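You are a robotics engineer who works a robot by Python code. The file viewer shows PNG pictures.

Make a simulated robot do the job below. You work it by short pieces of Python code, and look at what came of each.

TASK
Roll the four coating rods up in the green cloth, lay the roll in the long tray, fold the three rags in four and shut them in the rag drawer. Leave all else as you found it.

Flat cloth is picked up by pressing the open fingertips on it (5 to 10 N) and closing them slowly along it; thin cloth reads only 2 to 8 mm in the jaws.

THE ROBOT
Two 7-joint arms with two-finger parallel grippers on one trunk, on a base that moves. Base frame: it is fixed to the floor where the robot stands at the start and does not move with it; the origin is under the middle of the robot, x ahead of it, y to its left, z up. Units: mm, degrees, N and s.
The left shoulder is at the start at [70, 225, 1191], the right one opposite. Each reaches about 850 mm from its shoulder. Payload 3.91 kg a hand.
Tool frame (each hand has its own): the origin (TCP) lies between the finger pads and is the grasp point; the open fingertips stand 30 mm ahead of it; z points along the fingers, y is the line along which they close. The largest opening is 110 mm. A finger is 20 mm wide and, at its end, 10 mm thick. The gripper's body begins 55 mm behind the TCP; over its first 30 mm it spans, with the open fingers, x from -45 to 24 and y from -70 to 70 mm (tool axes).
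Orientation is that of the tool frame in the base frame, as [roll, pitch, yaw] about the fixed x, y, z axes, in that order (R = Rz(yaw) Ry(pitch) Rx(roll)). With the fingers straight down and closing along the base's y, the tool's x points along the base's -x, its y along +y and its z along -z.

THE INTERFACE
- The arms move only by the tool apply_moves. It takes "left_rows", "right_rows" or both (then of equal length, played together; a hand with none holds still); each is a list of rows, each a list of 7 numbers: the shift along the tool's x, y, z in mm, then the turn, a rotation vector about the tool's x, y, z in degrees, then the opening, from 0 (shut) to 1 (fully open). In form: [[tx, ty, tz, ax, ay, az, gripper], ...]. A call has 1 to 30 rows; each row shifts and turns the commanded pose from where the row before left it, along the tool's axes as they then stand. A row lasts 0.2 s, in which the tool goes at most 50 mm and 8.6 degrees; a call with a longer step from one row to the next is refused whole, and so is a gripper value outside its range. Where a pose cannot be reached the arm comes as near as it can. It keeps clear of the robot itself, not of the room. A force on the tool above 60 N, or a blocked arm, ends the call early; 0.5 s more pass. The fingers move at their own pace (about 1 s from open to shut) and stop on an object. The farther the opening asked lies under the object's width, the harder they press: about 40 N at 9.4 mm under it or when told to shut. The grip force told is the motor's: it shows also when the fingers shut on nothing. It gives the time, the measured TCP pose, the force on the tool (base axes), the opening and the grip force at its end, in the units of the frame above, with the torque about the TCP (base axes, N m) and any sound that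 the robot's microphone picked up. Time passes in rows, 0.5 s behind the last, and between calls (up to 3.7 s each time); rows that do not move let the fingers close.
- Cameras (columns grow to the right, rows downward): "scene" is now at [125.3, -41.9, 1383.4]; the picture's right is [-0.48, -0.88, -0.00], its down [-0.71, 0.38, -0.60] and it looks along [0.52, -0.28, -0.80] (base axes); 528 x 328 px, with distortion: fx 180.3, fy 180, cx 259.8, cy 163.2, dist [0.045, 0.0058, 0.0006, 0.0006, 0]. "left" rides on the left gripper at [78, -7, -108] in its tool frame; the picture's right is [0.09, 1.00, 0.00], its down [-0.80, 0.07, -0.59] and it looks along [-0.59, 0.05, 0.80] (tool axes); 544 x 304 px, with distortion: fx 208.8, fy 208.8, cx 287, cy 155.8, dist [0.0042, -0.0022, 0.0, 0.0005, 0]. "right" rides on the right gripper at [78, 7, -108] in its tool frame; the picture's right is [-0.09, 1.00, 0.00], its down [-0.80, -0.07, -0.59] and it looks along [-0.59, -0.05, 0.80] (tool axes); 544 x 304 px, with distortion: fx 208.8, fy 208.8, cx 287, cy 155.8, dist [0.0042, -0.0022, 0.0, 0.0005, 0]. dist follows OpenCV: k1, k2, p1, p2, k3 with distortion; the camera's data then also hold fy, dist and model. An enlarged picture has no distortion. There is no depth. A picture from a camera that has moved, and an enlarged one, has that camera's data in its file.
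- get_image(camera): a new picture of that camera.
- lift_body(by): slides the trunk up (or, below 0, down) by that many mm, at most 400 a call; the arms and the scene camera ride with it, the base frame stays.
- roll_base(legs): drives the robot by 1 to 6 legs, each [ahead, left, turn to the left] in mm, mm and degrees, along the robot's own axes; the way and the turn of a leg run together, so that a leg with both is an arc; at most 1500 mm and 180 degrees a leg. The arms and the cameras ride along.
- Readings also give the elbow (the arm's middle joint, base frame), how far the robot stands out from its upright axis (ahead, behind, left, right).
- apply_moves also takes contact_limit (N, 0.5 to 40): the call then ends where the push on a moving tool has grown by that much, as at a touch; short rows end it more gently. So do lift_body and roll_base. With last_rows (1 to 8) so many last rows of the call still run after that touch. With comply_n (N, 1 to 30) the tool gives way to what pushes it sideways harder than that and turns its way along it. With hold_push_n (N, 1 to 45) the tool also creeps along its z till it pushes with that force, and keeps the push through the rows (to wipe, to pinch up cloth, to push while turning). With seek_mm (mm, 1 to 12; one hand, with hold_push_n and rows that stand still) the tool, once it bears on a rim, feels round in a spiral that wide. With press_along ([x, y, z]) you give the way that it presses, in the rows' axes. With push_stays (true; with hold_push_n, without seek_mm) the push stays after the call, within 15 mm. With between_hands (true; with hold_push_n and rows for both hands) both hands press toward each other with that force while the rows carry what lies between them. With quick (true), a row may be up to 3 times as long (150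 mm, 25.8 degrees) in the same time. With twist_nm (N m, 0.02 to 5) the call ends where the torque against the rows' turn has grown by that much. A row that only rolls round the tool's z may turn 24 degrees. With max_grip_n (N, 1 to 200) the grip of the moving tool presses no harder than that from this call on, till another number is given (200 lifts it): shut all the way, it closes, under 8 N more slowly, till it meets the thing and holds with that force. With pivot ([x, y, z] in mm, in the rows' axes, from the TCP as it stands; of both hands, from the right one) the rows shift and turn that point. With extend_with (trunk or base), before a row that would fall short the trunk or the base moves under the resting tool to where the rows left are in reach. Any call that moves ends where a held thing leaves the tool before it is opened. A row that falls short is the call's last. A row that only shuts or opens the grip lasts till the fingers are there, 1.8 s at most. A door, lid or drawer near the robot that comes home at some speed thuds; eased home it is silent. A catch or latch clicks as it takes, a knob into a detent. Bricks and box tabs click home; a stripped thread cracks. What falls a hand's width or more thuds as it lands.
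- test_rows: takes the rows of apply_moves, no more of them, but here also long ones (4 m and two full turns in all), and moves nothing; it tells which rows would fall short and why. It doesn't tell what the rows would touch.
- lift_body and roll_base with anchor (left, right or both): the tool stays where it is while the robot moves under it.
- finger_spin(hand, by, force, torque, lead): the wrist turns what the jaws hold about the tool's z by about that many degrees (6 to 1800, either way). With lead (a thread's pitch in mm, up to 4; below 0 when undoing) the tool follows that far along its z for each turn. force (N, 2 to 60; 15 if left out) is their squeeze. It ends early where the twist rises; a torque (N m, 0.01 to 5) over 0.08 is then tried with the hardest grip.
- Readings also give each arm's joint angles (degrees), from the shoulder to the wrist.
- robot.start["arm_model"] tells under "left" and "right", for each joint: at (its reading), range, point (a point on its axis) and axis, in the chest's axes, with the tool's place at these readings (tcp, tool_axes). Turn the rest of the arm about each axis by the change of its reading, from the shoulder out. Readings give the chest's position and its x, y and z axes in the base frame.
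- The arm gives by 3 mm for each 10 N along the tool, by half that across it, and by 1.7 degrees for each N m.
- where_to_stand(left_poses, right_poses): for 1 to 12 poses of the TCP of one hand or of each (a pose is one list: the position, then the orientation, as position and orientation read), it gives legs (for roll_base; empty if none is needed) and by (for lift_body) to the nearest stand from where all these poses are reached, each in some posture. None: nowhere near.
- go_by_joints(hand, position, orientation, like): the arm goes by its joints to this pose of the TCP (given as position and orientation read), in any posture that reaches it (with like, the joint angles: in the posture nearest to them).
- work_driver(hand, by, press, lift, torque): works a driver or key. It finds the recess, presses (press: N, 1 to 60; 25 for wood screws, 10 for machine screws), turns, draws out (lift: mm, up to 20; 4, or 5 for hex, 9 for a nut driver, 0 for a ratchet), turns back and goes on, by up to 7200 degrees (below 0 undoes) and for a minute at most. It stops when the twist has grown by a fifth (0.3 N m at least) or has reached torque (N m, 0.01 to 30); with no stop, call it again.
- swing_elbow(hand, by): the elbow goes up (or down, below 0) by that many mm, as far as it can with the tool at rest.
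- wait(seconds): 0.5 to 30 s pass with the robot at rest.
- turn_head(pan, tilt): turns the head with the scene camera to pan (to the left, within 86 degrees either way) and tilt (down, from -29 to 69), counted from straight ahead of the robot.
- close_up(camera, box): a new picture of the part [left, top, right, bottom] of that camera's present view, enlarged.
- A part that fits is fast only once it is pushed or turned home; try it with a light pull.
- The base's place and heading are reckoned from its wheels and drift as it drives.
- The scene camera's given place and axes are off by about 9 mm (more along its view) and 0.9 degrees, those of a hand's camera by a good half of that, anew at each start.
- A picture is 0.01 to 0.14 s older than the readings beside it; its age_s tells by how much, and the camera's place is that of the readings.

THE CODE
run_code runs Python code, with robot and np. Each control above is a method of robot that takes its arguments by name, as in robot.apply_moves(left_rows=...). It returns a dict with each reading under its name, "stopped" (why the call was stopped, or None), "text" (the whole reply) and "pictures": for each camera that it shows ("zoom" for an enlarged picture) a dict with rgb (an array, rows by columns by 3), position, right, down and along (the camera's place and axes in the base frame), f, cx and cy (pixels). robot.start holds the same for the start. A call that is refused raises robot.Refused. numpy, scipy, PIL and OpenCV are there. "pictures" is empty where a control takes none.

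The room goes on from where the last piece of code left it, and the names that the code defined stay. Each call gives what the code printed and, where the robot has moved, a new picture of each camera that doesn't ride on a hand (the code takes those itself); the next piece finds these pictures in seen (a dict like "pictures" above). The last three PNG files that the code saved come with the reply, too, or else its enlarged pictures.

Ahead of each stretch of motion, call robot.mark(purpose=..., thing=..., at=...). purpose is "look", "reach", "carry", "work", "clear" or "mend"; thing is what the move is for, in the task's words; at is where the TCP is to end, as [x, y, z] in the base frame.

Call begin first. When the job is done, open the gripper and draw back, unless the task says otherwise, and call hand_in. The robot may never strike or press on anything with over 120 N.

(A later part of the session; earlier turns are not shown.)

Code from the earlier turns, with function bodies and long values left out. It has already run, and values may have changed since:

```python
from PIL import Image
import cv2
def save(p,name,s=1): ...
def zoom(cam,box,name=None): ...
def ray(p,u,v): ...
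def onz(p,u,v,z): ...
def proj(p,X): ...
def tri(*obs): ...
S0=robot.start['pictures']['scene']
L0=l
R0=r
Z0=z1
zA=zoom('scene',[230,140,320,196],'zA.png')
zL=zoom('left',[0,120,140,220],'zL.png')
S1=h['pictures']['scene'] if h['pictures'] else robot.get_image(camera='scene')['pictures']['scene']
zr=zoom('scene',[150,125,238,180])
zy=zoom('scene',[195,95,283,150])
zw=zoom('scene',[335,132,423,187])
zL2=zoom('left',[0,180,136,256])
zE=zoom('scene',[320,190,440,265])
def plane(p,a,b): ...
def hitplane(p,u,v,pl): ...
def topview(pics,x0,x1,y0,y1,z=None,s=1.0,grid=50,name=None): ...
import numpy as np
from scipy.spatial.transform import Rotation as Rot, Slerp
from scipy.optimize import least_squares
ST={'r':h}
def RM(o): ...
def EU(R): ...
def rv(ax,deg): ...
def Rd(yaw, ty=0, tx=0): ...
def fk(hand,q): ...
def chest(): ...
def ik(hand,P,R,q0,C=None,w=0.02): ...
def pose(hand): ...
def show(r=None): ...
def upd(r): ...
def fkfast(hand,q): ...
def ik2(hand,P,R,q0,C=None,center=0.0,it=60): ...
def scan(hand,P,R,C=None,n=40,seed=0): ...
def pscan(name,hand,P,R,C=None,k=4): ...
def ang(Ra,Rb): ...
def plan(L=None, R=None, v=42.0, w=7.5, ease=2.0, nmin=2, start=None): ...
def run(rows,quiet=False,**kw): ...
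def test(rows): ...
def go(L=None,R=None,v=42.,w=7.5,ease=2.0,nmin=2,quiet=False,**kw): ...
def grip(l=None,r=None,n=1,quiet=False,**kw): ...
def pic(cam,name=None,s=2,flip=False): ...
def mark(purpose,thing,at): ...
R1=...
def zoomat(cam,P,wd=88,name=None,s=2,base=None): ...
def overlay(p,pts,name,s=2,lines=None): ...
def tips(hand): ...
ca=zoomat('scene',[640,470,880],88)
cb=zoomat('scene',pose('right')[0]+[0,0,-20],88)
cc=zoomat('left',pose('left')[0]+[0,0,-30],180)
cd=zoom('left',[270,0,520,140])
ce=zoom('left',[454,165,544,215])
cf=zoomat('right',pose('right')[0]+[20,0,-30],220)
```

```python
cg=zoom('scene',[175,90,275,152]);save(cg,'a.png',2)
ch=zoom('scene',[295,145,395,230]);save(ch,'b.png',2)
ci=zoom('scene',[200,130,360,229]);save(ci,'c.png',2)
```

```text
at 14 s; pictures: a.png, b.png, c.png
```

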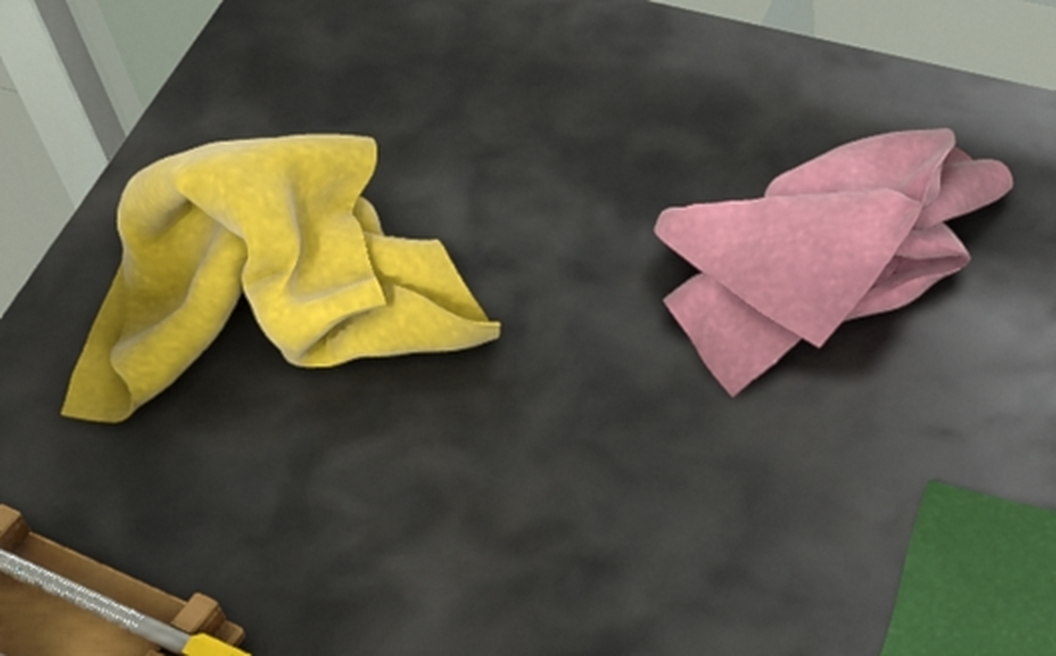

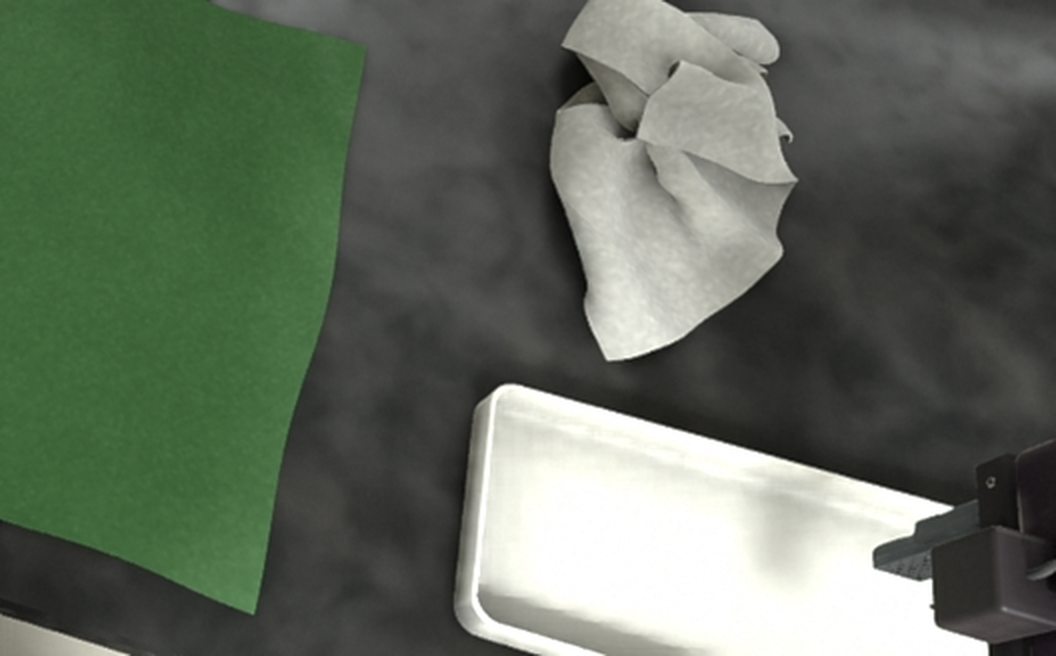

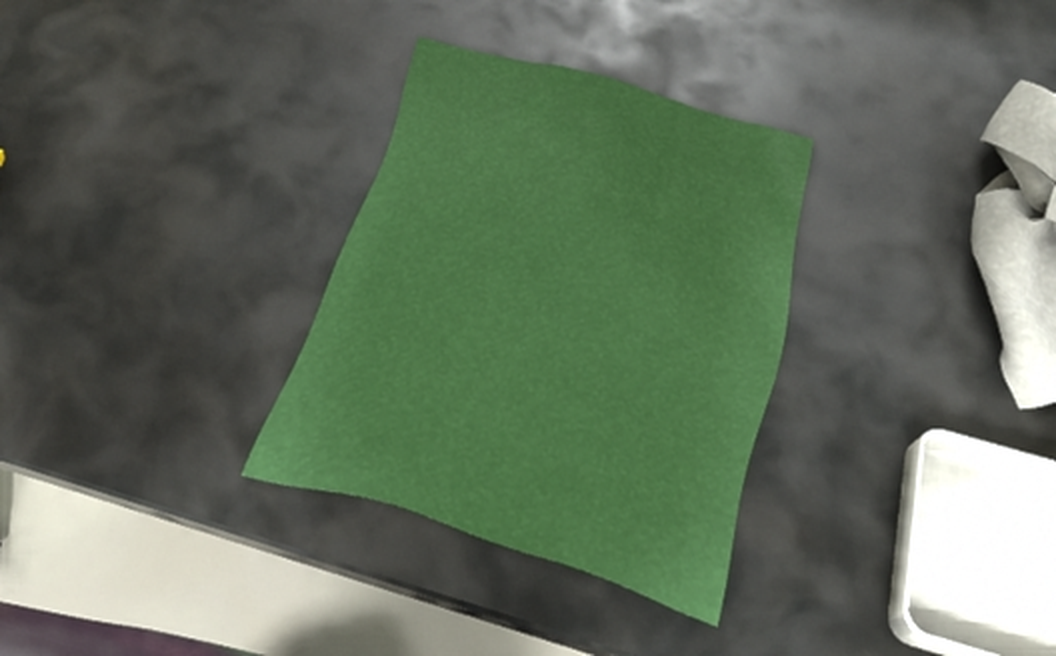

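```python
CAL={'scene':np.zeros(6),'left':np.zeros(6),'right':np.zeros(6)}
def corr(p,cam,c=None):
    c=CAL[cam] if c is None else c
    A=np.stack([p['right'],p['down'],p['along']],1).astype(float)
    B=A@Rot.from_rotvec(np.radians(c[3:])).as_matrix()
    q=dict(p);q['position']=np.array(p['position'])+A@c[:3];q['right'],q['down'],q['along']=B.T;return q
OBS=[] # (point name, picture, cam, u, v, sigma px, stand)
def ob(n,p,cam,u,v,s=2,sig=1.0,st=1): OBS.append((n,p,cam,(u+.5)/s-.5,(v+.5)/s-.5,sig,st))
for n,u,v in [('G1',242,475),('G2',421,38),('G3',812,140),('G4',718,627)]: ob(n,ci,'scene',u,v)
ob('G3',ch,'scene',365,45);ob('G4',ch,'scene',255,614);ob('G2',cg,'scene',931,480)
ob('G2',zy,'scene',957,517,st=0);ob('G4',zE,'scene',115,171,st=0);ob('G4',Z0,'scene',91,221,1,st=0);ob('G3',Z0,'scene',22,68,1,st=0)
ob('G4',R1,'right',10,452,sig=1.5,st=0);ob('G1',S0,'scene',433,580,3,.7,0);ob('G2',S0,'scene',415,388,3,.7,0)
for n,c_,r_ in [('G1',591,765),('G3',932,403)]:
    u,v=proj(S1,[1250-(r_+.5)/1.1,700-(c_+.5)/1.1,816])[0];ob(n,S1,'scene',u,v,1,.3,0)
ob('P1',cg,'scene',732,397);ob('P1',ce,'left',325,233,1,2);ob('P1',zy,'scene',748,452,st=0)
ob('P2',cg,'scene',819,348);ob('P2',zy,'scene',836,408,st=0)
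ob('Y1',cg,'scene',61,414);ob('Y1',zy,'scene',47,465,st=0);ob('Y2',cg,'scene',385,304);ob('Y2',zy,'scene',392,358,st=0)
ob('W1',ch,'scene',608,361);ob('W1',cf,'right',139,359);ob('W1',zw,'scene',453,578,st=0);ob('W1',Z0,'scene',146,99,1,st=0)
ob('W2',ch,'scene',637,137);ob('W2',zw,'scene',434,273,st=0);ob('W3',ch,'scene',798,181);ob('W3',zw,'scene',688,345,st=0)
for n,a,b,c_ in [('K1',(503,520),(549,133),(424,502)),('K2',(527,534),(541,188),(449,513)),('K3',(540,478),(657,140),(461,468)),('K4',(563,489),(651,198),(484,477))]:
    ob(n,ca,'scene',*a,sig=1.5);ob(n,cc,'left',*b,sig=2);ob(n,zr,'scene',*c_,sig=1.5,st=0)
for n,a,b,c_ in [('K5',(803,148),(748,512),(718,231)),('K6',(828,160),(727,548),(742,240)),('K7',(603,58),(1019,66),(538,169))]:
    ob(n,ca,'scene',*a,sig=1.5);ob(n,cd,'left',*b,sig=2);ob(n,zr,'scene',*c_,sig=1.5,st=0)
ob('D1',zA,'scene',213,138,1,st=0);ob('D1',zL2,'left',530,92,st=0);ob('D1',zE,'scene',481,404,st=0)
ob('D2',zA,'scene',213,123,1,st=0);ob('D2',zL2,'left',430,179,st=0);ob('D2',zE,'scene',503,381,st=0)
ob('D3',zA,'scene',267,184,1,1.5,0);ob('D3',zL,'left',163,104,1,1.5,0);ob('D3',zE,'scene',538,541,2,1.5,0);ob('D3',cf,'right',957,64,2,2)
TOB=[] # fingertip corners: (hand pose, width, sx, sy, picture, cam, u,v,sig)
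def tob(hand,r,sx,sy,p,cam,u,v,s=2,sig=1.5): TOB.append((np.array(r[hand+'_position']),RM(r[hand+'_orientation']),r[hand+'_width'],sx,sy,p,cam,(u+.5)/s-.5,(v+.5)/s-.5,sig))
r_=ST['r'];s_=robot.start
for a in [(-1,-1,434,238),(1,-1,510,261),(-1,1,444,508)]: tob('right',r_,a[0],a[1],cb,'scene',*a[2:])
for a in [(-1,-1,351,453),(-1,1,419,372)]: tob('left',r_,a[0],a[1],ca,'scene',*a[2:],sig=2.5)
for a in [(1,-1,437,211),(1,1,713,236),(-1,1,690,372)]: tob('left',r_,a[0],a[1],cc,'left',*a[2:],sig=2)
for a in [(1,-1,393,261),(-1,-1,424,371),(1,1,906,217),(-1,1,902,333)]: tob('right',r_,a[0],a[1],cf,'right',*a[2:],sig=2)
for a in [(1,-1,429,221),(-1,-1,434,264),(1,1,737,246),(-1,1,723,287)]: tob('left',s_,a[0],a[1],L0,'left',*a[2:],sig=.8)
for a in [(1,-1,404,250),(-1,-1,421,290),(1,1,725,226),(-1,1,720,271)]: tob('right',s_,a[0],a[1],R0,'right',*a[2:],sig=.8)
def BA(ztp=(816,5)):
    names=sorted({o[0] for o in OBS});X0=[]
    for n in names:
        X0.append(tri(*[(o[1],o[3],o[4]) for o in OBS if o[0]==n])[0])
    def f(x,detail=False):
        c={'scene':x[:6],'left':x[6:12],'right':x[12:18]};dr=x[18:21];zt=x[21];dw,dz=x[22:24];X=dict(zip(names,x[24:].reshape(-1,3)))
        res=[]
        for n,p,cam,u,v,sig,st in OBS:
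            P=X[n] if st==1 else rv([0,0,1],dr[2])@X[n]+[dr[0],dr[1],0]
            e=(proj(corr(p,cam,c[cam]),P)[0]-[u,v]);res+=list(e/sig)
            if detail and np.abs(e/sig).max()>1.5: print(n,cam,st,e)
        for P,R,w,sx,sy,p,cam,u,v,sig in TOB:
            e=proj(corr(p,cam,c[cam]),P+R@np.array([10*sx,sy*(w+dw)/2,30+dz]))[0]-[u,v];res+=list(e/sig)
            if detail and np.abs(e/sig).max()>1.5: print('tip',cam,sx,sy,e)
        res+=list(x[:6]/[6,6,9,.7,.7,.7])+list(x[6:12]/[3,3,5,.4,.4,.4])+list(x[12:18]/[3,3,5,.4,.4,.4])+list(dr/[8,4,.4])+[(zt-ztp[0])/ztp[1],dw/1.5,dz/.7]
        res+=[(X[n][2]-zt-1.5)/.7 for n in names if n[0]=='G']
        return np.array(res)
    s=least_squares(f,np.r_[np.zeros(21),816,0,0,np.ravel(X0)],loss='soft_l1',f_scale=1.5);x=s.x;f(x,True)
    with np.printoptions(precision=2): print('scene',x[:6],'left',x[6:12],'right',x[12:18],'drift',x[18:21],'zt',x[21],x[22:24],'rms',np.sqrt(np.mean(s.fun**2)))
    CAL.update(scene=x[:6],left=x[6:12],right=x[12:18])
    return dict(zip(names,x[24:].reshape(-1,3))),x
PT,xx=BA()
for k,v in PT.items(): print(k,v)
```

```text
G4 right 0 [173.   -5.7]
tip right 1 -1 [-0.7 -3.2]
tip left -1 -1 [0.7 2.2]
tip left 1 1 [ 0.4 -1.2]
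tip right -1 -1 [0.4 2.7]
tip right -1 1 [-1.2  1.4]
scene [ 5.65 -1.93  3.47  0.72  0.62 -0.32] left [-2.58  1.45  0.5   0.01 -0.27  0.31] right [ 2.57 -0.55  6.35  0.14  0.16 -0.07] drift [2.14 0.63 0.17] zt 800.0101172026757 [ 2.06 -0.18] rms 8.2656911594775
D1 [ 535.9 -315.6  736.7]
D2 [ 535.7 -315.1  756.9]
D3 [ 498.8 -345.   702.4]
G1 [581.1 154.  801.5]
G2 [943.4 131.  801.4]
G3 [ 928.5 -170.5  801.4]
G4 [ 566.7 -148.4  801.6]
K1 [604.  465.9 822.4]
K2 [601.5 455.  821.8]
K3 [623.5 462.3 821.4]
K4 [621.6 451.4 822. ]
K5 [779.4 430.9 822.5]
K6 [777.9 419.7 821.3]
K7 [800.  527.5 821. ]
P1 [967.9 237.9 800.8]
P2 [1002.2  203.1  809.6]
W1 [ 753.9 -321.5  801.1]
W2 [ 880.6 -319.5  838.5]
W3 [ 890.4 -422.2  816.3]
Y1 [870.9 551.2 801.1]
Y2 [953.9 408.2 832.5]
at 14 s; pictures: none, as the robot has not moved
```

```python
OBS=[(('G3',)+o[1:] if (o[0]=='G4' and o[2]=='right') else o) for o in OBS]
PT,xx=BA((805,15));ZT=xx[21]
for k,v in PT.items(): print(k,v)
cA=corr(ca,'scene');cD=corr(cd,'left');cC=corr(cc,'left')
h2=lambda u,v:((u+.5)/2-.5,(v+.5)/2-.5)
RODS={}
for n,la,lb,hs,te in [('orange',(178,510),(277,0),(667,513),(312,340)),('blue',(335,527),(497,0),(737,420),(356,232)),('red',(477,540),(703,0),(802,335),(404,147)),('yellow',(634,555),(934,0),(870,245),(454,56))]:
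    pl=plane(cD,h2(*la),h2(*lb))
    a=hitplane(cA,*h2(*hs),pl);b=hitplane(cA,*h2(*te),pl);RODS[n]=(a,b)
    print(n,a,b,np.linalg.norm(a-b),np.degrees(np.arctan2(*(b-a)[[1,0]])))
```

```text
tip left -1 -1 [0.6 2.1]
tip right -1 -1 [0.5 2.7]
tip right -1 1 [-1.2  1.3]
scene [ 5.21 -1.52  3.54  0.75  0.65 -0.33] left [-2.56  1.41  0.37 -0.   -0.27  0.28] right [ 2.95 -0.94  6.   -0.02  0.02 -0.  ] drift [2.15 0.87 0.15] zt 798.5827132462872 [ 2.18 -0.17] rms 0.5767489743418639
D1 [ 535.9 -315.5  737. ]
D2 [ 535.7 -315.   757.2]
D3 [ 498.8 -344.8  702.9]
G1 [581.7 154.3 800.1]
G2 [944.8 131.3 800.1]
G3 [ 930.  -170.8  800. ]
G4 [ 567.2 -148.7  800.1]
K1 [603.9 465.8 822.2]
K2 [601.5 454.9 821.7]
K3 [623.5 462.2 821.2]
K4 [621.6 451.3 821.9]
K5 [779.5 430.9 822.4]
K6 [778.  419.7 821.2]
K7 [800.1 527.6 820.9]
P1 [968.  238.  800.8]
P2 [1002.1  203.2  809.8]
W1 [ 754.3 -321.6  801.3]
W2 [ 880.6 -319.4  838.9]
W3 [ 890.4 -422.   816.8]
Y1 [870.9 551.3 801. ]
Y2 [953.9 408.3 832.5]
orange [620.  407.3 828.7] [670.5 608.5 772.6] 214.89245999177692 75.91018530788145
blue [658.6 396.9 833.7] [700.6 581.4 818.8] 189.85537532311815 77.18439343749287
red [701.  394.  824.7] [737.6 578.6 825.2] 188.20080559116488 78.75786403654814
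yellow [743.8 385.5 825.2] [780.9 579.7 827.5] 197.77191971325598 79.18235400157559
at 14 s; pictures: none, as the robot has not moved
```

```python
ZT=800.
ZR=823.5
GP={}
for n,la,lb,hs,te in [('orange',(178,510),(277,0),(667,513),(312,340)),('blue',(335,527),(497,0),(737,420),(356,232)),('red',(477,540),(703,0),(802,335),(404,147)),('yellow',(634,555),(934,0),(870,245),(454,56))]:
    a=onz(cD,*h2(*la),ZR);b=onz(cD,*h2(*lb),ZR);d=(b-a)/np.linalg.norm(b-a)
    e=onz(cA,*h2(*hs),ZR);f=onz(cA,*h2(*te),ZR)
    nrm=np.array([d[1],-d[0],0])
    e0=a+d*((e-a)@d)
    GP[n]=(e0+d*105,np.degrees(np.arctan2(d[1],d[0])))
    print(n,GP[n],'scene off',(e-a)@nrm,(f-a)@nrm,'len',(f-e)@d,'handle',(a-e)@d)
CU=np.array([np.cos(np.radians(-3.3)),np.sin(np.radians(-3.3)),0]);CV=np.array([-CU[1],CU[0],0]);C0=np.array([575.5,2.5,0])
def cp(s,t,z): return C0+CU*s+CV*t+[0,0,z]
def scene_tiles(x0,x1,y0,y1,z=None):
    b=corr(robot.get_image(camera='scene')['pictures']['scene'],'scene');z=ZT if z is None else z
    uv=proj(b,[[x,y,zz] for x in(x0,x1) for y in(y0,y1) for zz in (z,)]);u0,v0=np.maximum(uv.min(0)-3,0);u1,v1=np.minimum(uv.max(0)+3,[528,328])
    T=[b]
    for u in np.arange(u0,u1,82):
        for v in np.arange(v0,v1,50):
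            uu=int(min(u,440));vv=int(min(v,273));T.append(corr(zoom('scene',[uu,vv,uu+88,vv+55]),'scene'))
    return T
def top(x0,x1,y0,y1,s=2,z=None,name='top.png',grid=50):
    T=scene_tiles(x0,x1,y0,y1,z);ST['tiles']=T;ST['top']=(x1,y1,s);return topview(T,x0,x1,y0,y1,z,s,grid,name)
_=top(500,1250,-700,660,1.1)
P,yw=GP['orange']
test(plan(L=[(P+[0,0,55],Rd(yw),24),(P+[0,0,25],Rd(yw)),(P+[0,0,70],Rd(yw)),(cp(60,150,900),Rd(85)),(cp(53.5,5,880),Rd(86.7)),(cp(53.5,5,834),Rd(86.7))]))
```

```text
orange (array([642.2, 513.1, 823.5]), np.float64(78.6493378085875)) scene off 0.16225147549035215 -1.4671501837427148 len 161.70447368628348 handle 36.05515531368816
blue (array([683.8, 505.2, 823.5]), np.float64(78.84919237687879)) scene off -1.0384228433694114 0.46613008403330397 len 178.9883559776076 handle 35.26718527181123
red (array([722.4, 497.6, 823.5]), np.float64(78.67959150676826)) scene off -0.2817190352987078 -0.3888039332025855 len 188.9312520573745 handle 35.56539145227775
yellow (array([765.8, 489.2, 823.5]), np.float64(78.671969610247)) scene off -0.6146613979607025 -1.485444693035863 len 200.29198376367248 handle 35.43434601697926
21 rows: every row is in reach
at 14 s; pictures: scene, top.png
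```

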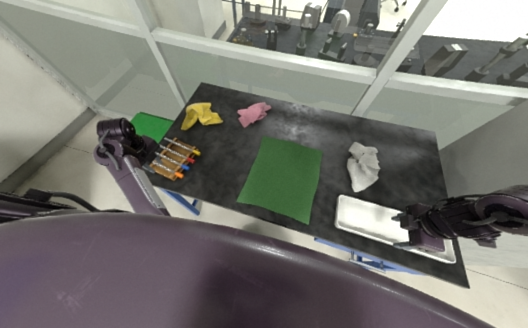

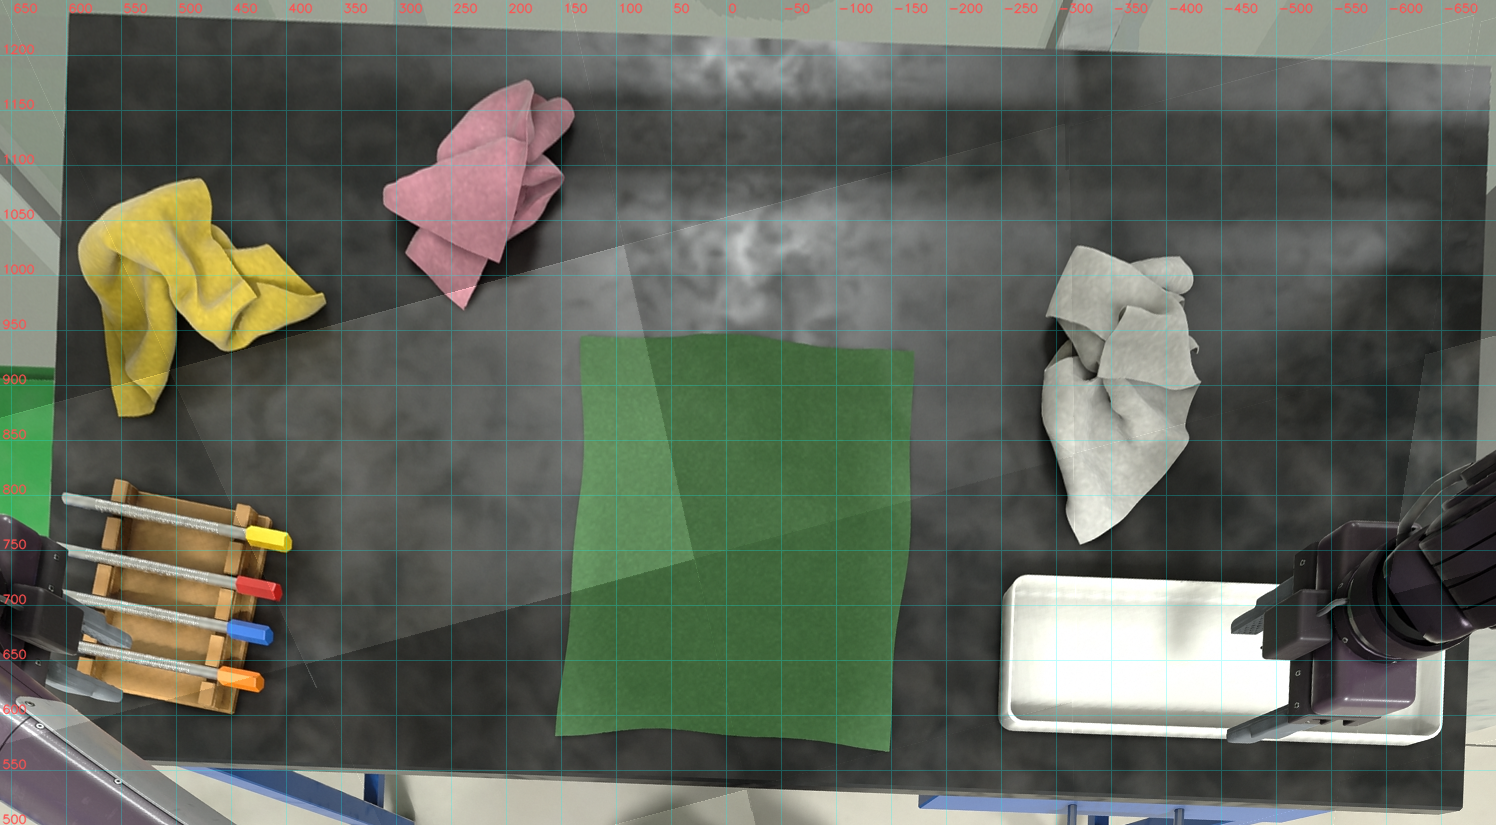

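```python
P,yw=GP['orange']
mark('reach','coating rods',P+[0,0,25])
go(L=[(P+[0,0,58],Rd(yw),24),(P+[0,0,25],Rd(yw))],v=[35,18])
z=zoomat('left',P,200);overlay(corr(z,'left'),np.r_[tips('left'),[P]],'a.png')
```

```text
left [642.5, 513.9, 848.1] [-179.9, -0.1, 78.6] F [0.6, 0.3, 1.5] w 24.5 g 0.0 q [6, 8, 46, 78, -25, -87, -123] el [377.0, 278.0, 1074.0]
right [590.2, -390.4, 951.6] [-179.8, 0.1, -92.2] F [-2.4, -0.1, -1.3] w 71.1 g 0.0 q [-49, 110, 7, 116, -45, -6, 36] el [422.0, -509.0, 1420.1]
t 15.9 base [266.8, -1.6, -0.1] chest z 1365.8 stopped None ["left joints allow a turn about the tool's z of: [140.0, -360.0]"]
at 16 s; pictures: scene, a.png
```

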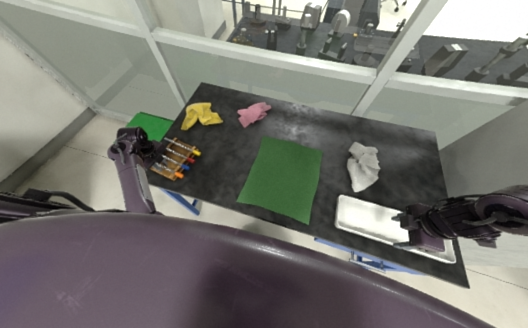

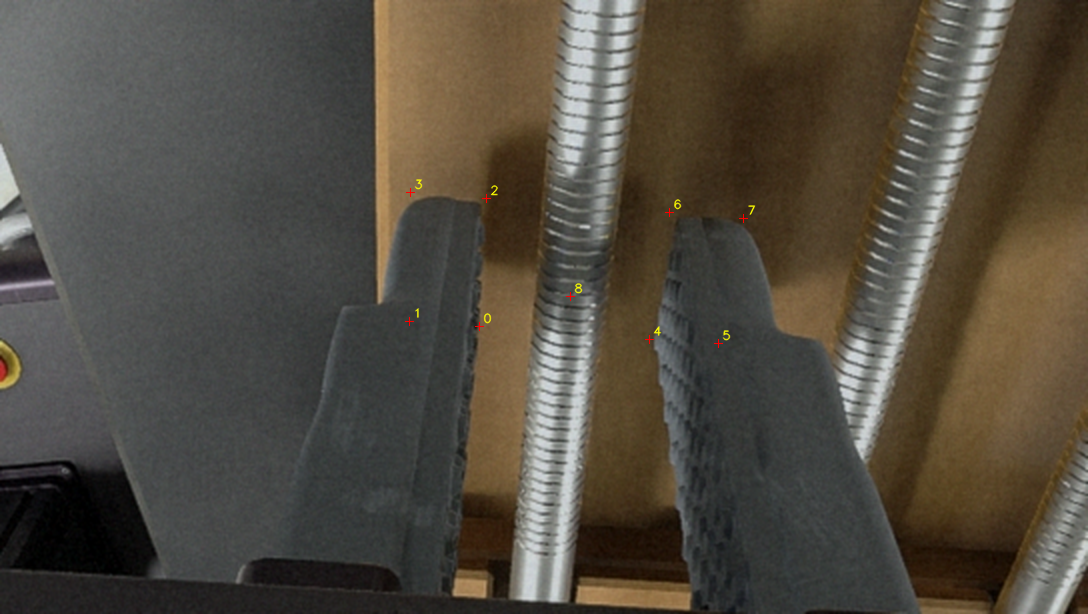

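```python
zc=corr(z,'left')
print('blue z',hitplane(zc,*h2(968,0),plane(cD,h2(335,527),h2(497,0))),hitplane(zc,*h2(858,400),plane(cD,h2(335,527),h2(497,0))))
grip(l=0,max_grip_n=25)
mark('carry','coating rods',cp(53.5,5,835))
if 5<ST['r']['left_width']<13:
    go(L=[(P+[0,0,70],Rd(yw)),(cp(60,150,895),Rd(85)),(cp(53.5,5,865),Rd(86.7)),(cp(53.5,5,841),Rd(86.7))],v=[22,45,35,15])
    pic('left','l.png',2,True);zoomat('scene',cp(53,0,810),110,'a.png')
```

```text
blue z [707.7 530.2 773.1] [673.4 515.7 856.5]
left [642.4, 513.6, 848.2] [180.0, 0.0, 78.7] F [0.3, 0.3, 1.1] w 8.9 g 23.3 q [6, 8, 47, 78, -26, -87, -123] el [377.0, 278.0, 1074.0]
right [590.3, -390.3, 951.7] [-179.9, 0.1, -92.2] F [-2.3, -0.2, -1.5] w 71.1 g 0.0 q [-48, 110, 7, 116, -45, -6, 36] el [422.0, -509.0, 1420.1]
t 17.5 base [266.8, -1.6, -0.1] chest z 1365.8 stopped None ["left joints allow a turn about the tool's z of: [140.0, -360.0]"]
left [630.0, 3.2, 841.4] [180.0, -0.1, 86.5] F [0.2, 1.5, 0.6] w 8.9 g 23.3 q [-2, 2, -35, 90, -7, -88, -51] el [340.0, 220.0, 1066.0]
right [590.3, -391.1, 951.4] [-179.9, 0.2, -92.2] F [-2.3, 0.3, -1.5] w 71.1 g 0.1 q [-49, 110, 7, 116, -45, -6, 36] el [423.0, -508.0, 1420.0]
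t 22.2 base [266.8, -1.6, -0.1] chest z 1366.0 stopped None ["left joints allow a turn about the tool's z of: [260.0, -150.0]"]
at 22 s; pictures: scene, l.png, a.png
```

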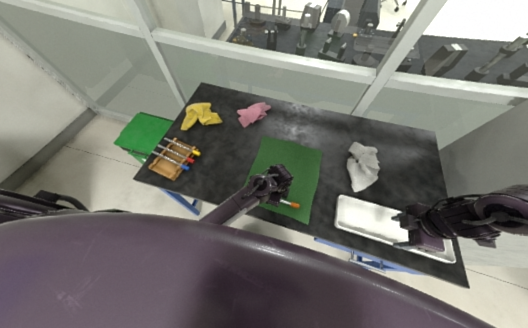

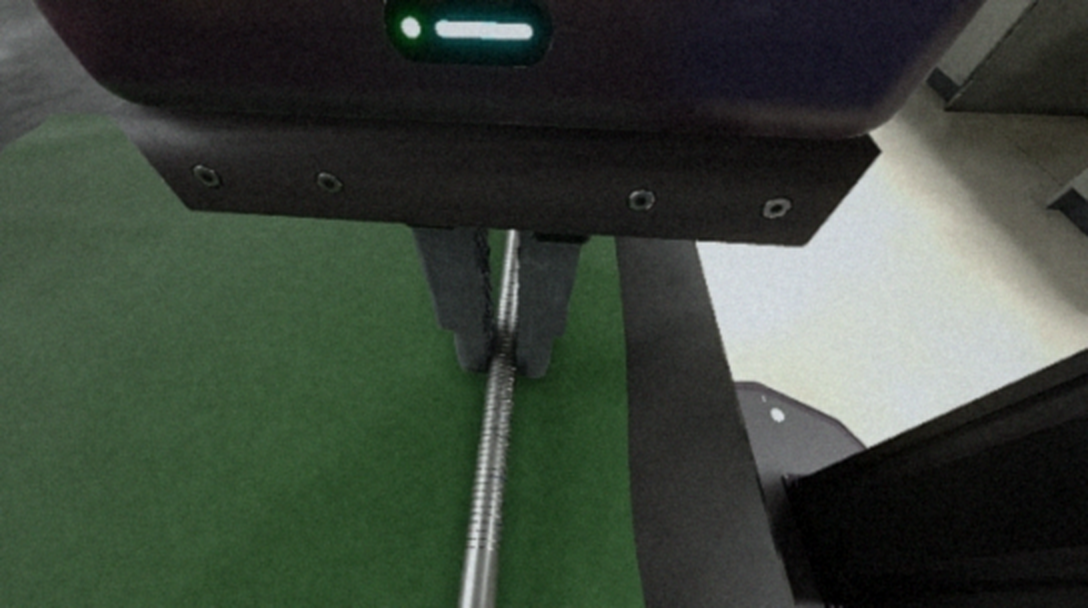

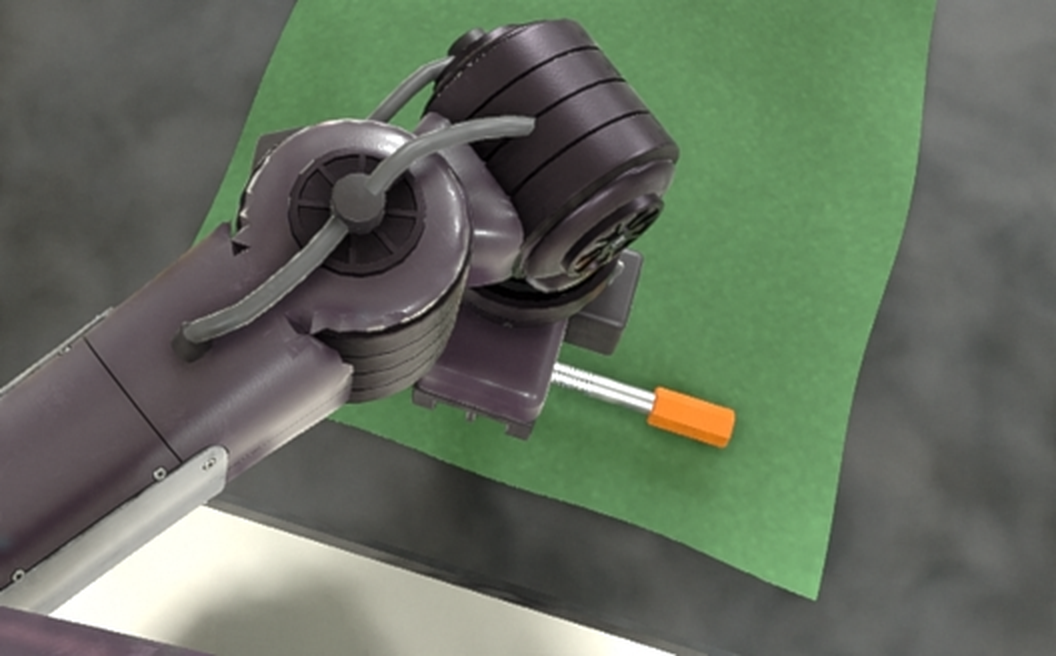

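```python
run({'left_rows':[[0,0,2,0,0,0,0]]*7},contact_limit=5)
```

```text
left [630.2, 3.7, 832.3] [180.0, 0.1, 86.5] F [1.1, 1.4, 0.2] w 8.9 g 22.9 q [-2, 2, -35, 89, -7, -86, -51] el [341.0, 220.0, 1066.0]
right [590.5, -391.2, 951.3] [-179.9, 0.2, -92.2] F [-2.3, -0.4, -1.4] w 71.1 g 0.1 q [-49, 110, 7, 116, -45, -6, 36] el [423.0, -508.0, 1420.0]
t 24.1 base [266.8, -1.6, -0.1] chest z 1365.9 stopped stopped in row 7 (left hand): the force on the tool changed by as much as was asked; the commanded pose now lies on the row's line, as far along as the tool got ["left joints allow a turn about the tool's z of: [260.0, -130.0]", "stopped in row 7 (left hand): the force on the tool changed by as much as was asked; the commanded pose now lies on the row's line, as far along as the tool got"]
at 24 s; pictures: scene
```

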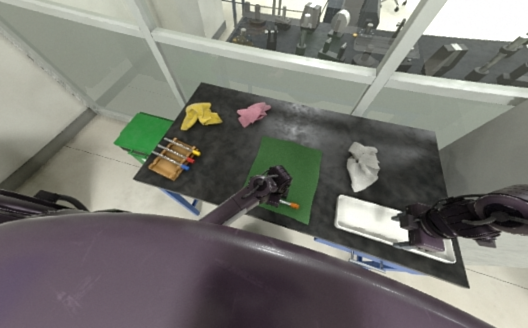

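```python
def fetch(name,ypick,yplace,s,tside):
    P,yw=GP[name];P0,R0=pose('left');y0=EU(R0)[2]%360
    mark('clear','coating rods',P0+[0,0,40]);grip(l=15,quiet=True)
    mark('reach','coating rods',P+[0,0,25])
    mid=(P0+P)/2;mid[2]=900
    rows=plan(L=[(P0+[0,0,28],R0,15),(mid,Rd((y0+ypick)/2),24),(P+[0,0,60],Rd(ypick),24),(P+[0,0,25],Rd(ypick))],v=[20,45,45,18])
    t=robot.test_rows(left_rows=rows['left_rows'][:30]);assert 'every row' in t['text'],t['text']
    run(rows,quiet=True);print('at',pose('left')[0]-P)
    r=grip(l=0,quiet=True);print('width',r['left_width']);assert 6<r['left_width']<12
    T=cp(s,tside,833.2);mark('carry','coating rods',T)
    a=(P*.62+T*.38);a[2]=905;b=(P*.25+T*.75);b[2]=895
    rows=plan(L=[(P+[0,0,62],Rd(ypick)),(a,Rd(ypick*.62+yplace*.38)),(b,Rd(ypick*.25+yplace*.75)),(T+[0,0,26],Rd(yplace)),(T,Rd(yplace))],v=[22,45,45,38,12])
    t=test(rows);assert 'every row' in t['text']
    run(rows)
fetch('blue',78.8,266.7,76.5,-5)
pic('left','l.png',2,True);_=zoomat('scene',cp(53,0,810),110,'a.png')
```

```text
at [-2.1  0.7 25.4]
width 8.9
31 rows: left hand would fall short: row 11, 12, 13, 14, 15, 16 (row 11: joint 5, 7 at its end (1 is at the shoulder); short by 25.0 mm and 9.0 degrees; another posture of the arm reaches the last pose; with extend_with the robot looks for a place from which the rows are in reach)
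Traceback (most recent call last):
  File "code25", line 16, in <module>
    fetch('blue',78.8,266.7,76.5,-5)
    ~~~~~^^^^^^^^^^^^^^^^^^^^^^^^^^^
  File "code25", line 14, in fetch
    t=test(rows);assert 'every row' in t['text']
                        ^^^^^^^^^^^^^^^^^^^^^^^^
AssertionError
at 31 s; pictures: scene
```

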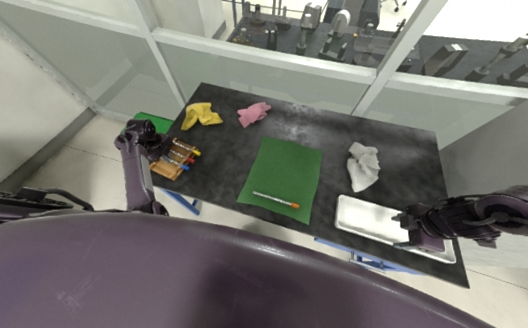

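```python
show()
P,yw=GP['blue'];T=cp(76.5,-5,833.2)
def carry_rows(P,T,ypick,yplace,fa=.38,fb=.75,za=905,zb=895,dx=0):
    a=(P*.62+T*.38);a[2]=za;b=(P*.25+T*.75);b[2]=zb;a[0]+=dx;b[0]+=dx
    return plan(L=[(P+[0,0,62],Rd(ypick)),(a,Rd(ypick+(yplace-ypick)*fa)),(b,Rd(ypick+(yplace-ypick)*fb)),(T+[0,0,26],Rd(yplace)),(T,Rd(yplace))],v=[22,45,45,38,12])
test(carry_rows(P,T,78.8,-93.3));test(carry_rows(P,T,78.8,266.7,za=890,zb=880));test(carry_rows(P,T,78.8,266.7,dx=50));test(carry_rows(P,T,78.8,266.7,.2,.6))
pscan('T','left',T,Rd(266.7),None,8)
```

```text
left [682.2, 505.7, 848.6] [179.9, -0.1, 79.1] F [-0.5, 1.5, 1.9] w 8.9 g 24.9 q [10, 11, 41, 72, -28, -86, -115] el [398.0, 295.0, 1082.0]
right [590.2, -390.3, 951.7] [-179.8, 0.1, -92.2] F [-2.6, -0.8, -1.0] w 71.1 g 0.0 q [-49, 110, 7, 116, -45, -6, 36] el [422.0, -509.0, 1420.0]
t 30.8 base [266.8, -1.6, -0.1] chest z 1366.0 stopped None ["left joints allow a turn about the tool's z of: [140.0, -360.0]"]
29 rows: every row is in reach
31 rows: left hand would fall short: row 11, 12, 13, 14, 15, 16 (row 11: joint 5, 7 at its end (1 is at the shoulder); short by 15.0 mm and 5.0 degrees; another posture of the arm reaches the last pose; with extend_with the robot looks for a place from which the rows are in reach)
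31 rows: left hand would fall short: row 11, 12, 13, 14, 15, 16 (row 11: joint 5, 7 at its end (1 is at the shoulder); short by 9.0 mm and 3.0 degrees; another posture of the arm reaches the last pose; with extend_with the robot looks for a place from which the rows are in reach)
33 rows: left hand would fall short: row 11, 12, 13, 14, 15, 16, 17 (row 11: joint 5, 7 at its end (1 is at the shoulder); short by 9.0 mm and 4.0 degrees; another posture of the arm reaches the last pose; with extend_with the robot looks for a place from which the rows are in reach)
T 35
     [2, -2, -36, 83, 0, -86, 122] [363, 204, 1067] 21
     [2, -3, -38, 83, 17, -86, 108] [360, 196, 1068] 20
     [10, 0, -33, 77, -53, -83, 172] [404, 215, 1073] 0
     [3, -23, -27, 71, 74, -70, 44] [364, 99, 1094] 0
     [3, -23, -27, 71, 74, -70, 44] [364, 99, 1094] 0
     [3, -23, -27, 71, 74, -70, 44] [364, 99, 1094] 0
     [36, 9, -65, 70, -75, -53, -142] [515, 255, 1127] 9
     [83, -6, -140, 80, -41, 1, -93] [626, 178, 1315] 7
at 31 s; pictures: scene
```

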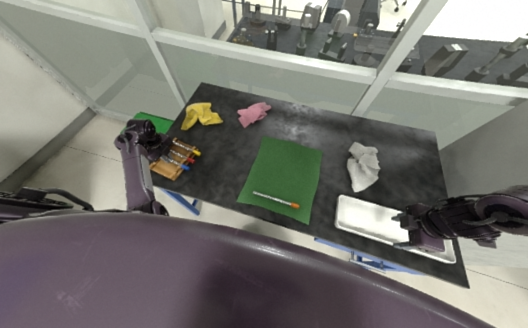

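```python
def carry_rows(P,T,ypick,yplace,tilt=-18,za=915,zb=905,dx=25):
    a=(P*.65+T*.35);a[2]=za;b=(P*.3+T*.7);b[2]=zb;a[0]+=dx;b[0]+=dx
    return plan(L=[(P+[0,0,60],Rd(ypick)),(a,Rd(ypick+(yplace-ypick)*.35,tilt)),(b,Rd(ypick+(yplace-ypick)*.7,tilt)),(T+[0,0,26],Rd(yplace)),(T,Rd(yplace))],v=[22,45,45,38,12],w=8.2)
for tl in(-10,-18,-26): test(carry_rows(P,T,78.8,266.7,tl))
```

```text
29 rows: every row is in reach
30 rows: every row is in reach
30 rows: every row is in reach
at 31 s; pictures: scene
```

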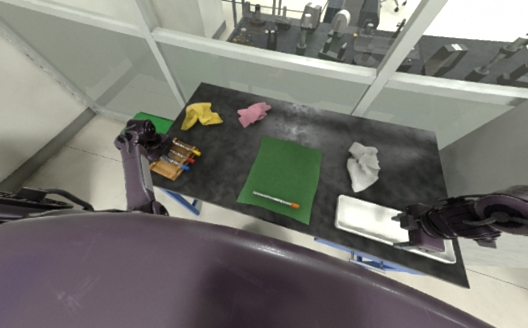

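```python
_=top(540,720,-170,180,3,z=808,name='top0.png',grid=20)
rows=carry_rows(P,T,78.8,266.7,-14)
t=test(rows)
if 'every row' in t['text']:
    mark('carry','coating rods',T);run(rows)
    pic('left','l.png',2,True)
```

```text
30 rows: every row is in reach
left [650.4, -7.2, 833.6] [-180.0, 0.1, -93.3] F [0.3, 0.7, -0.1] w 8.9 g 25.3 q [2, -7, -40, 80, 47, -84, 80] el [360.0, 172.0, 1072.0]
right [590.3, -391.2, 951.3] [-179.9, 0.2, -92.2] F [-1.6, -0.5, -0.5] w 71.1 g 0.0 q [-49, 110, 7, 116, -45, -6, 36] el [423.0, -508.0, 1421.0]
t 38.4 base [266.8, -1.6, -0.1] chest z 1366.4 stopped None ["left joints allow a turn about the tool's z of: [360.0, 0.0]"]
at 38 s; pictures: scene, top0.png, l.png
```

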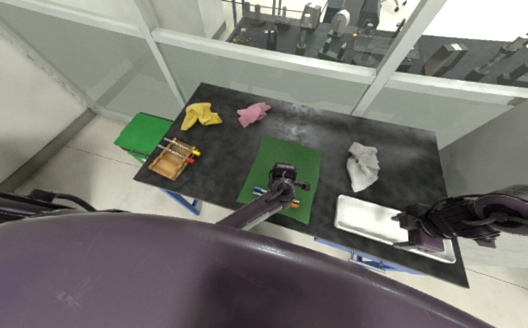

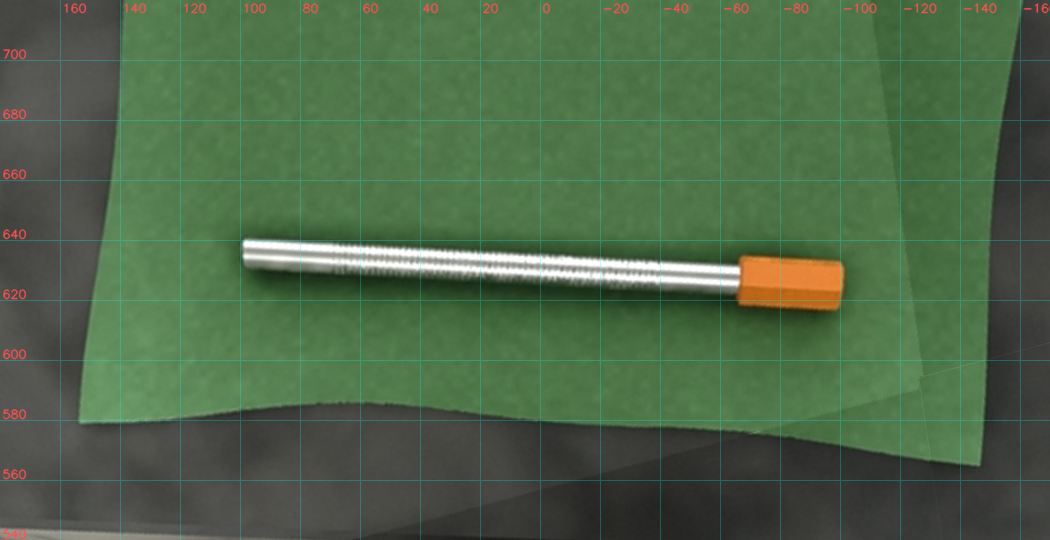

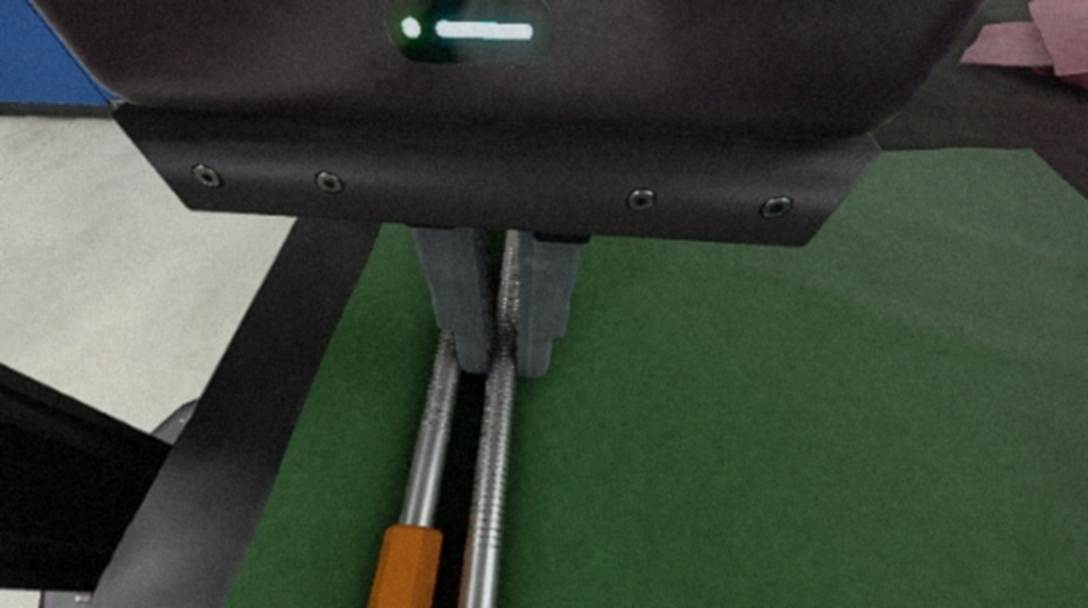

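```python
lib4=r'''
CMD={}
_plan=plan;_run=run
def cmd(hd):
    P,R=pose(hd)
    if hd in CMD:
        Pc,Rc=CMD[hd]
        if np.linalg.norm(Pc-P)<5 and ang(Rc,R)<2.5:
            return P+.7*(Pc-P), R@Rot.from_rotvec(.7*Rot.from_matrix(R.T@Rc).as_rotvec()).as_matrix()
    return P,R
def plan(L=None,R=None,v=42.,w=8.0,ease=2.0,nmin=2,start=None):
    return _plan(L,R,v,w,ease,nmin,start or {hd:cmd(hd) for hd in('left','right')})
def run(rows,quiet=False,**kw):
    new={}
    for a,b in rows.items():
        P,R=cmd(a[:-5])
        for x in b:
            P=P+R@np.array(x[:3]);R=R@Rot.from_rotvec(np.radians(x[3:6])).as_matrix()
        new[a[:-5]]=(P,R)
    r=_run(rows,quiet,**kw)
    for hd in new:
        if r['stopped'] or 'hold_push_n' in kw or 'comply_n' in kw or 'pivot' in kw: CMD.pop(hd,None)
        else: CMD[hd]=new[hd]
    return r
def ok(rows):
    import io,contextlib
    with contextlib.redirect_stdout(io.StringIO()): t=test(rows)
    if 'every row' not in t['text']: print('NOT OK',t['text']);return False
    return True
def safe(L=None,R=None,v=42.,w=8.0,ease=2.0,nmin=2,quiet=False,**kw):
    rows=plan(L,R,v,w,ease,nmin);assert ok(rows);return run(rows,quiet=quiet,**kw)
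def show(r=None):
    r=r or ST['r']
    for hd in('left','right'):
        print(hd[0],r[hd+'_position'],r[hd+'_orientation'],'F',r[hd+'_force'],'w',r[hd+'_width'],'g',r[hd+'_gripper_force'],'q',np.round(r[hd+'_joint angles']).astype(int).tolist())
    ex=[l for l in r['text'].split('\n') if not l.startswith(('left_','right_','time_s','trunk travel','stands out','chest','head pan','robot x','left joints allow','right joints allow'))]
    print('t',r['time_s'],'base',r['robot x, y, heading'],'chest z',r['chest position'][2],ex)
'''
exec(lib4)
def fetch(name,ypick,yplace,s,tside):
    P,yw=GP[name];P0,R0=pose('left');y0=EU(R0)[2]%360
    mark('clear','coating rods',P0+[0,0,30]);go(L=[(P0+[1,0,0],R0,14)],nmin=3,quiet=True)
    mark('reach','coating rods',P+[0,0,25])
    mid=(P0+P)/2;mid[2]=895
    safe(L=[(P0+[1,0,28],R0,14),(mid,Rd((y0+ypick)/2),24),(P+[0,0,60],Rd(ypick),24),(P+[0,0,25],Rd(ypick))],v=[20,45,45,18],quiet=True);print('at',pose('left')[0]-P)
    r=grip(l=0,quiet=True);print('width',r['left_width']);assert 6<r['left_width']<12
    T=cp(s,tside,833.2);mark('carry','coating rods',T)
    rows=carry_rows(P,T,ypick,yplace,-14) if abs(ypick-yplace)>90 else carry_rows(P,T,ypick,yplace,0,895,885,0)
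    assert ok(rows);run(rows)
fetch('red',258.7,266.7,98.5,5)
_=pic('left','l.png',2,True)
```

```text
at [ 0.   0.2 23.6]
width 8.9
l [673.2, 1.6, 832.9] [-179.8, 0.0, -93.8] F [0.4, 1.9, 0.6] w 8.9 g 25.5 q [4, -6, -36, 80, 28, -85, 94]
r [590.3, -391.1, 951.4] [-179.9, 0.2, -92.2] F [-1.1, -1.0, -0.6] w 71.1 g 0.1 q [-49, 110, 7, 116, -45, -6, 36]
t 50.9 base [266.8, -1.6, -0.1] chest z 1366.4 []
at 51 s; pictures: scene, l.png
```

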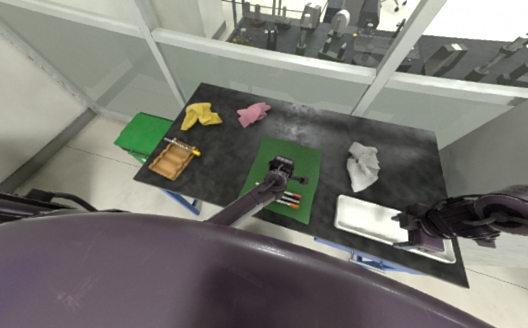

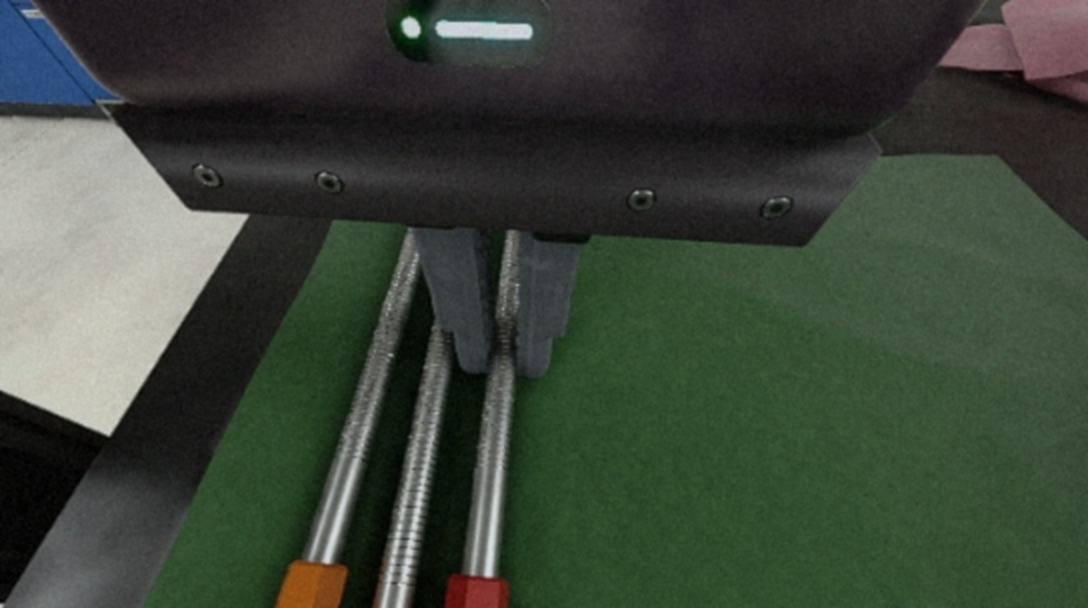

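```python
fetch('yellow',258.7,86.7,121,-5)
_=pic('left','l.png',2,True)
```

```text
at [-0.8  0.3 23.9]
width 9.1
l [695.8, -10.1, 833.4] [-179.8, 0.1, 86.9] F [0.1, 1.8, 0.7] w 8.9 g 23.4 q [16, -2, -30, 70, -48, -82, -16]
r [590.3, -391.1, 951.3] [-179.8, 0.2, -92.2] F [-0.9, -1.6, -0.5] w 71.1 g 0.0 q [-48, 110, 7, 116, -45, -6, 36]
t 63.4 base [266.8, -1.6, -0.1] chest z 1365.8 []
at 63 s; pictures: scene, l.png
```

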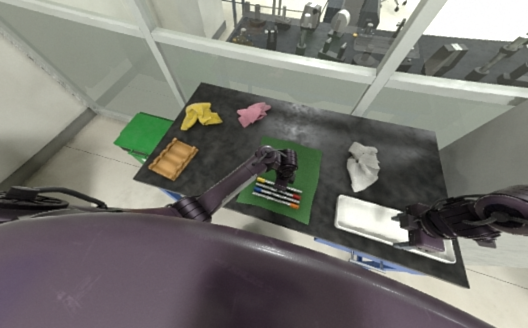

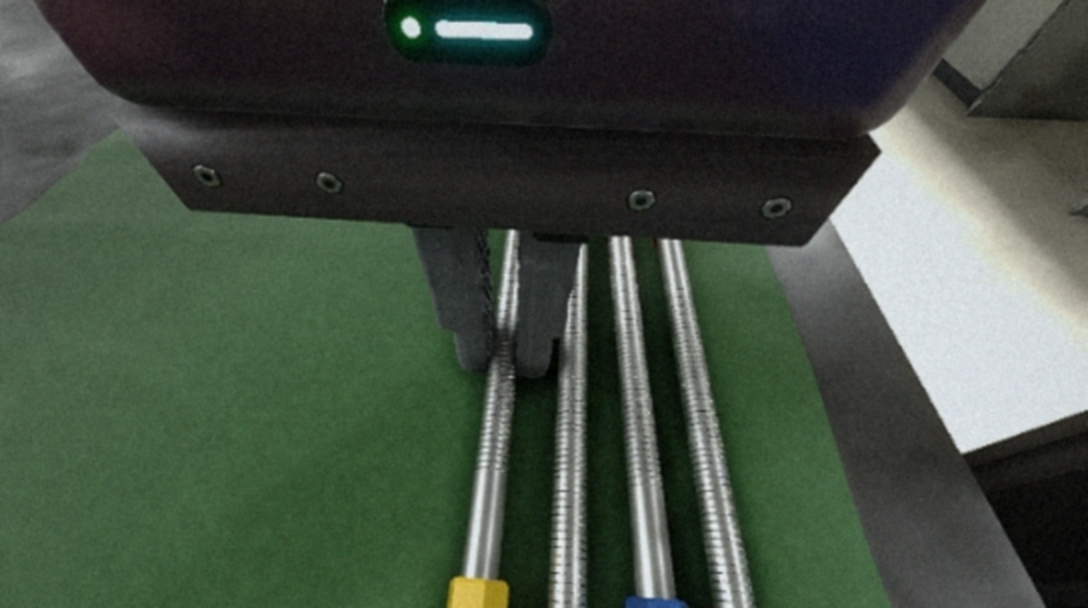

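```python
P0,R0=pose('left')
mark('clear','coating rods',P0+[0,0,20]);go(L=[(P0+[1,0,0],R0,14)],nmin=3,quiet=True)
Tg=np.array([663.5,-2.5,834.5])
mark('work','coating rods',Tg)
safe(L=[(P0+[1,0,20],R0,14),(Tg+[0,0,24],Rd(86.7),92),(Tg+[0,0,18],Rd(86.7),92)],v=[15,7,6],quiet=True)
print(ST['r']['left_width'])
safe(L=[(Tg,Rd(86.7),92)],v=10,quiet=True)
grip(l=47,n=8,max_grip_n=8)
_=pic('left','l.png',2,True);_=top(540,760,-170,180,3,z=808,grid=20)
```

```text
91.6
l [663.3, -1.7, 834.8] [179.9, 0.1, 86.5] F [0.6, 0.5, 0.6] w 48.6 g 0.3 q [10, 0, -30, 78, -50, -84, -14]
r [590.4, -391.1, 951.3] [-179.9, 0.2, -92.2] F [-0.7, -1.7, -0.6] w 71.1 g 0.1 q [-49, 110, 7, 116, -45, -6, 36]
t 72.1 base [266.8, -1.6, -0.1] chest z 1365.8 []
at 72 s; pictures: scene, l.png, top.png
```

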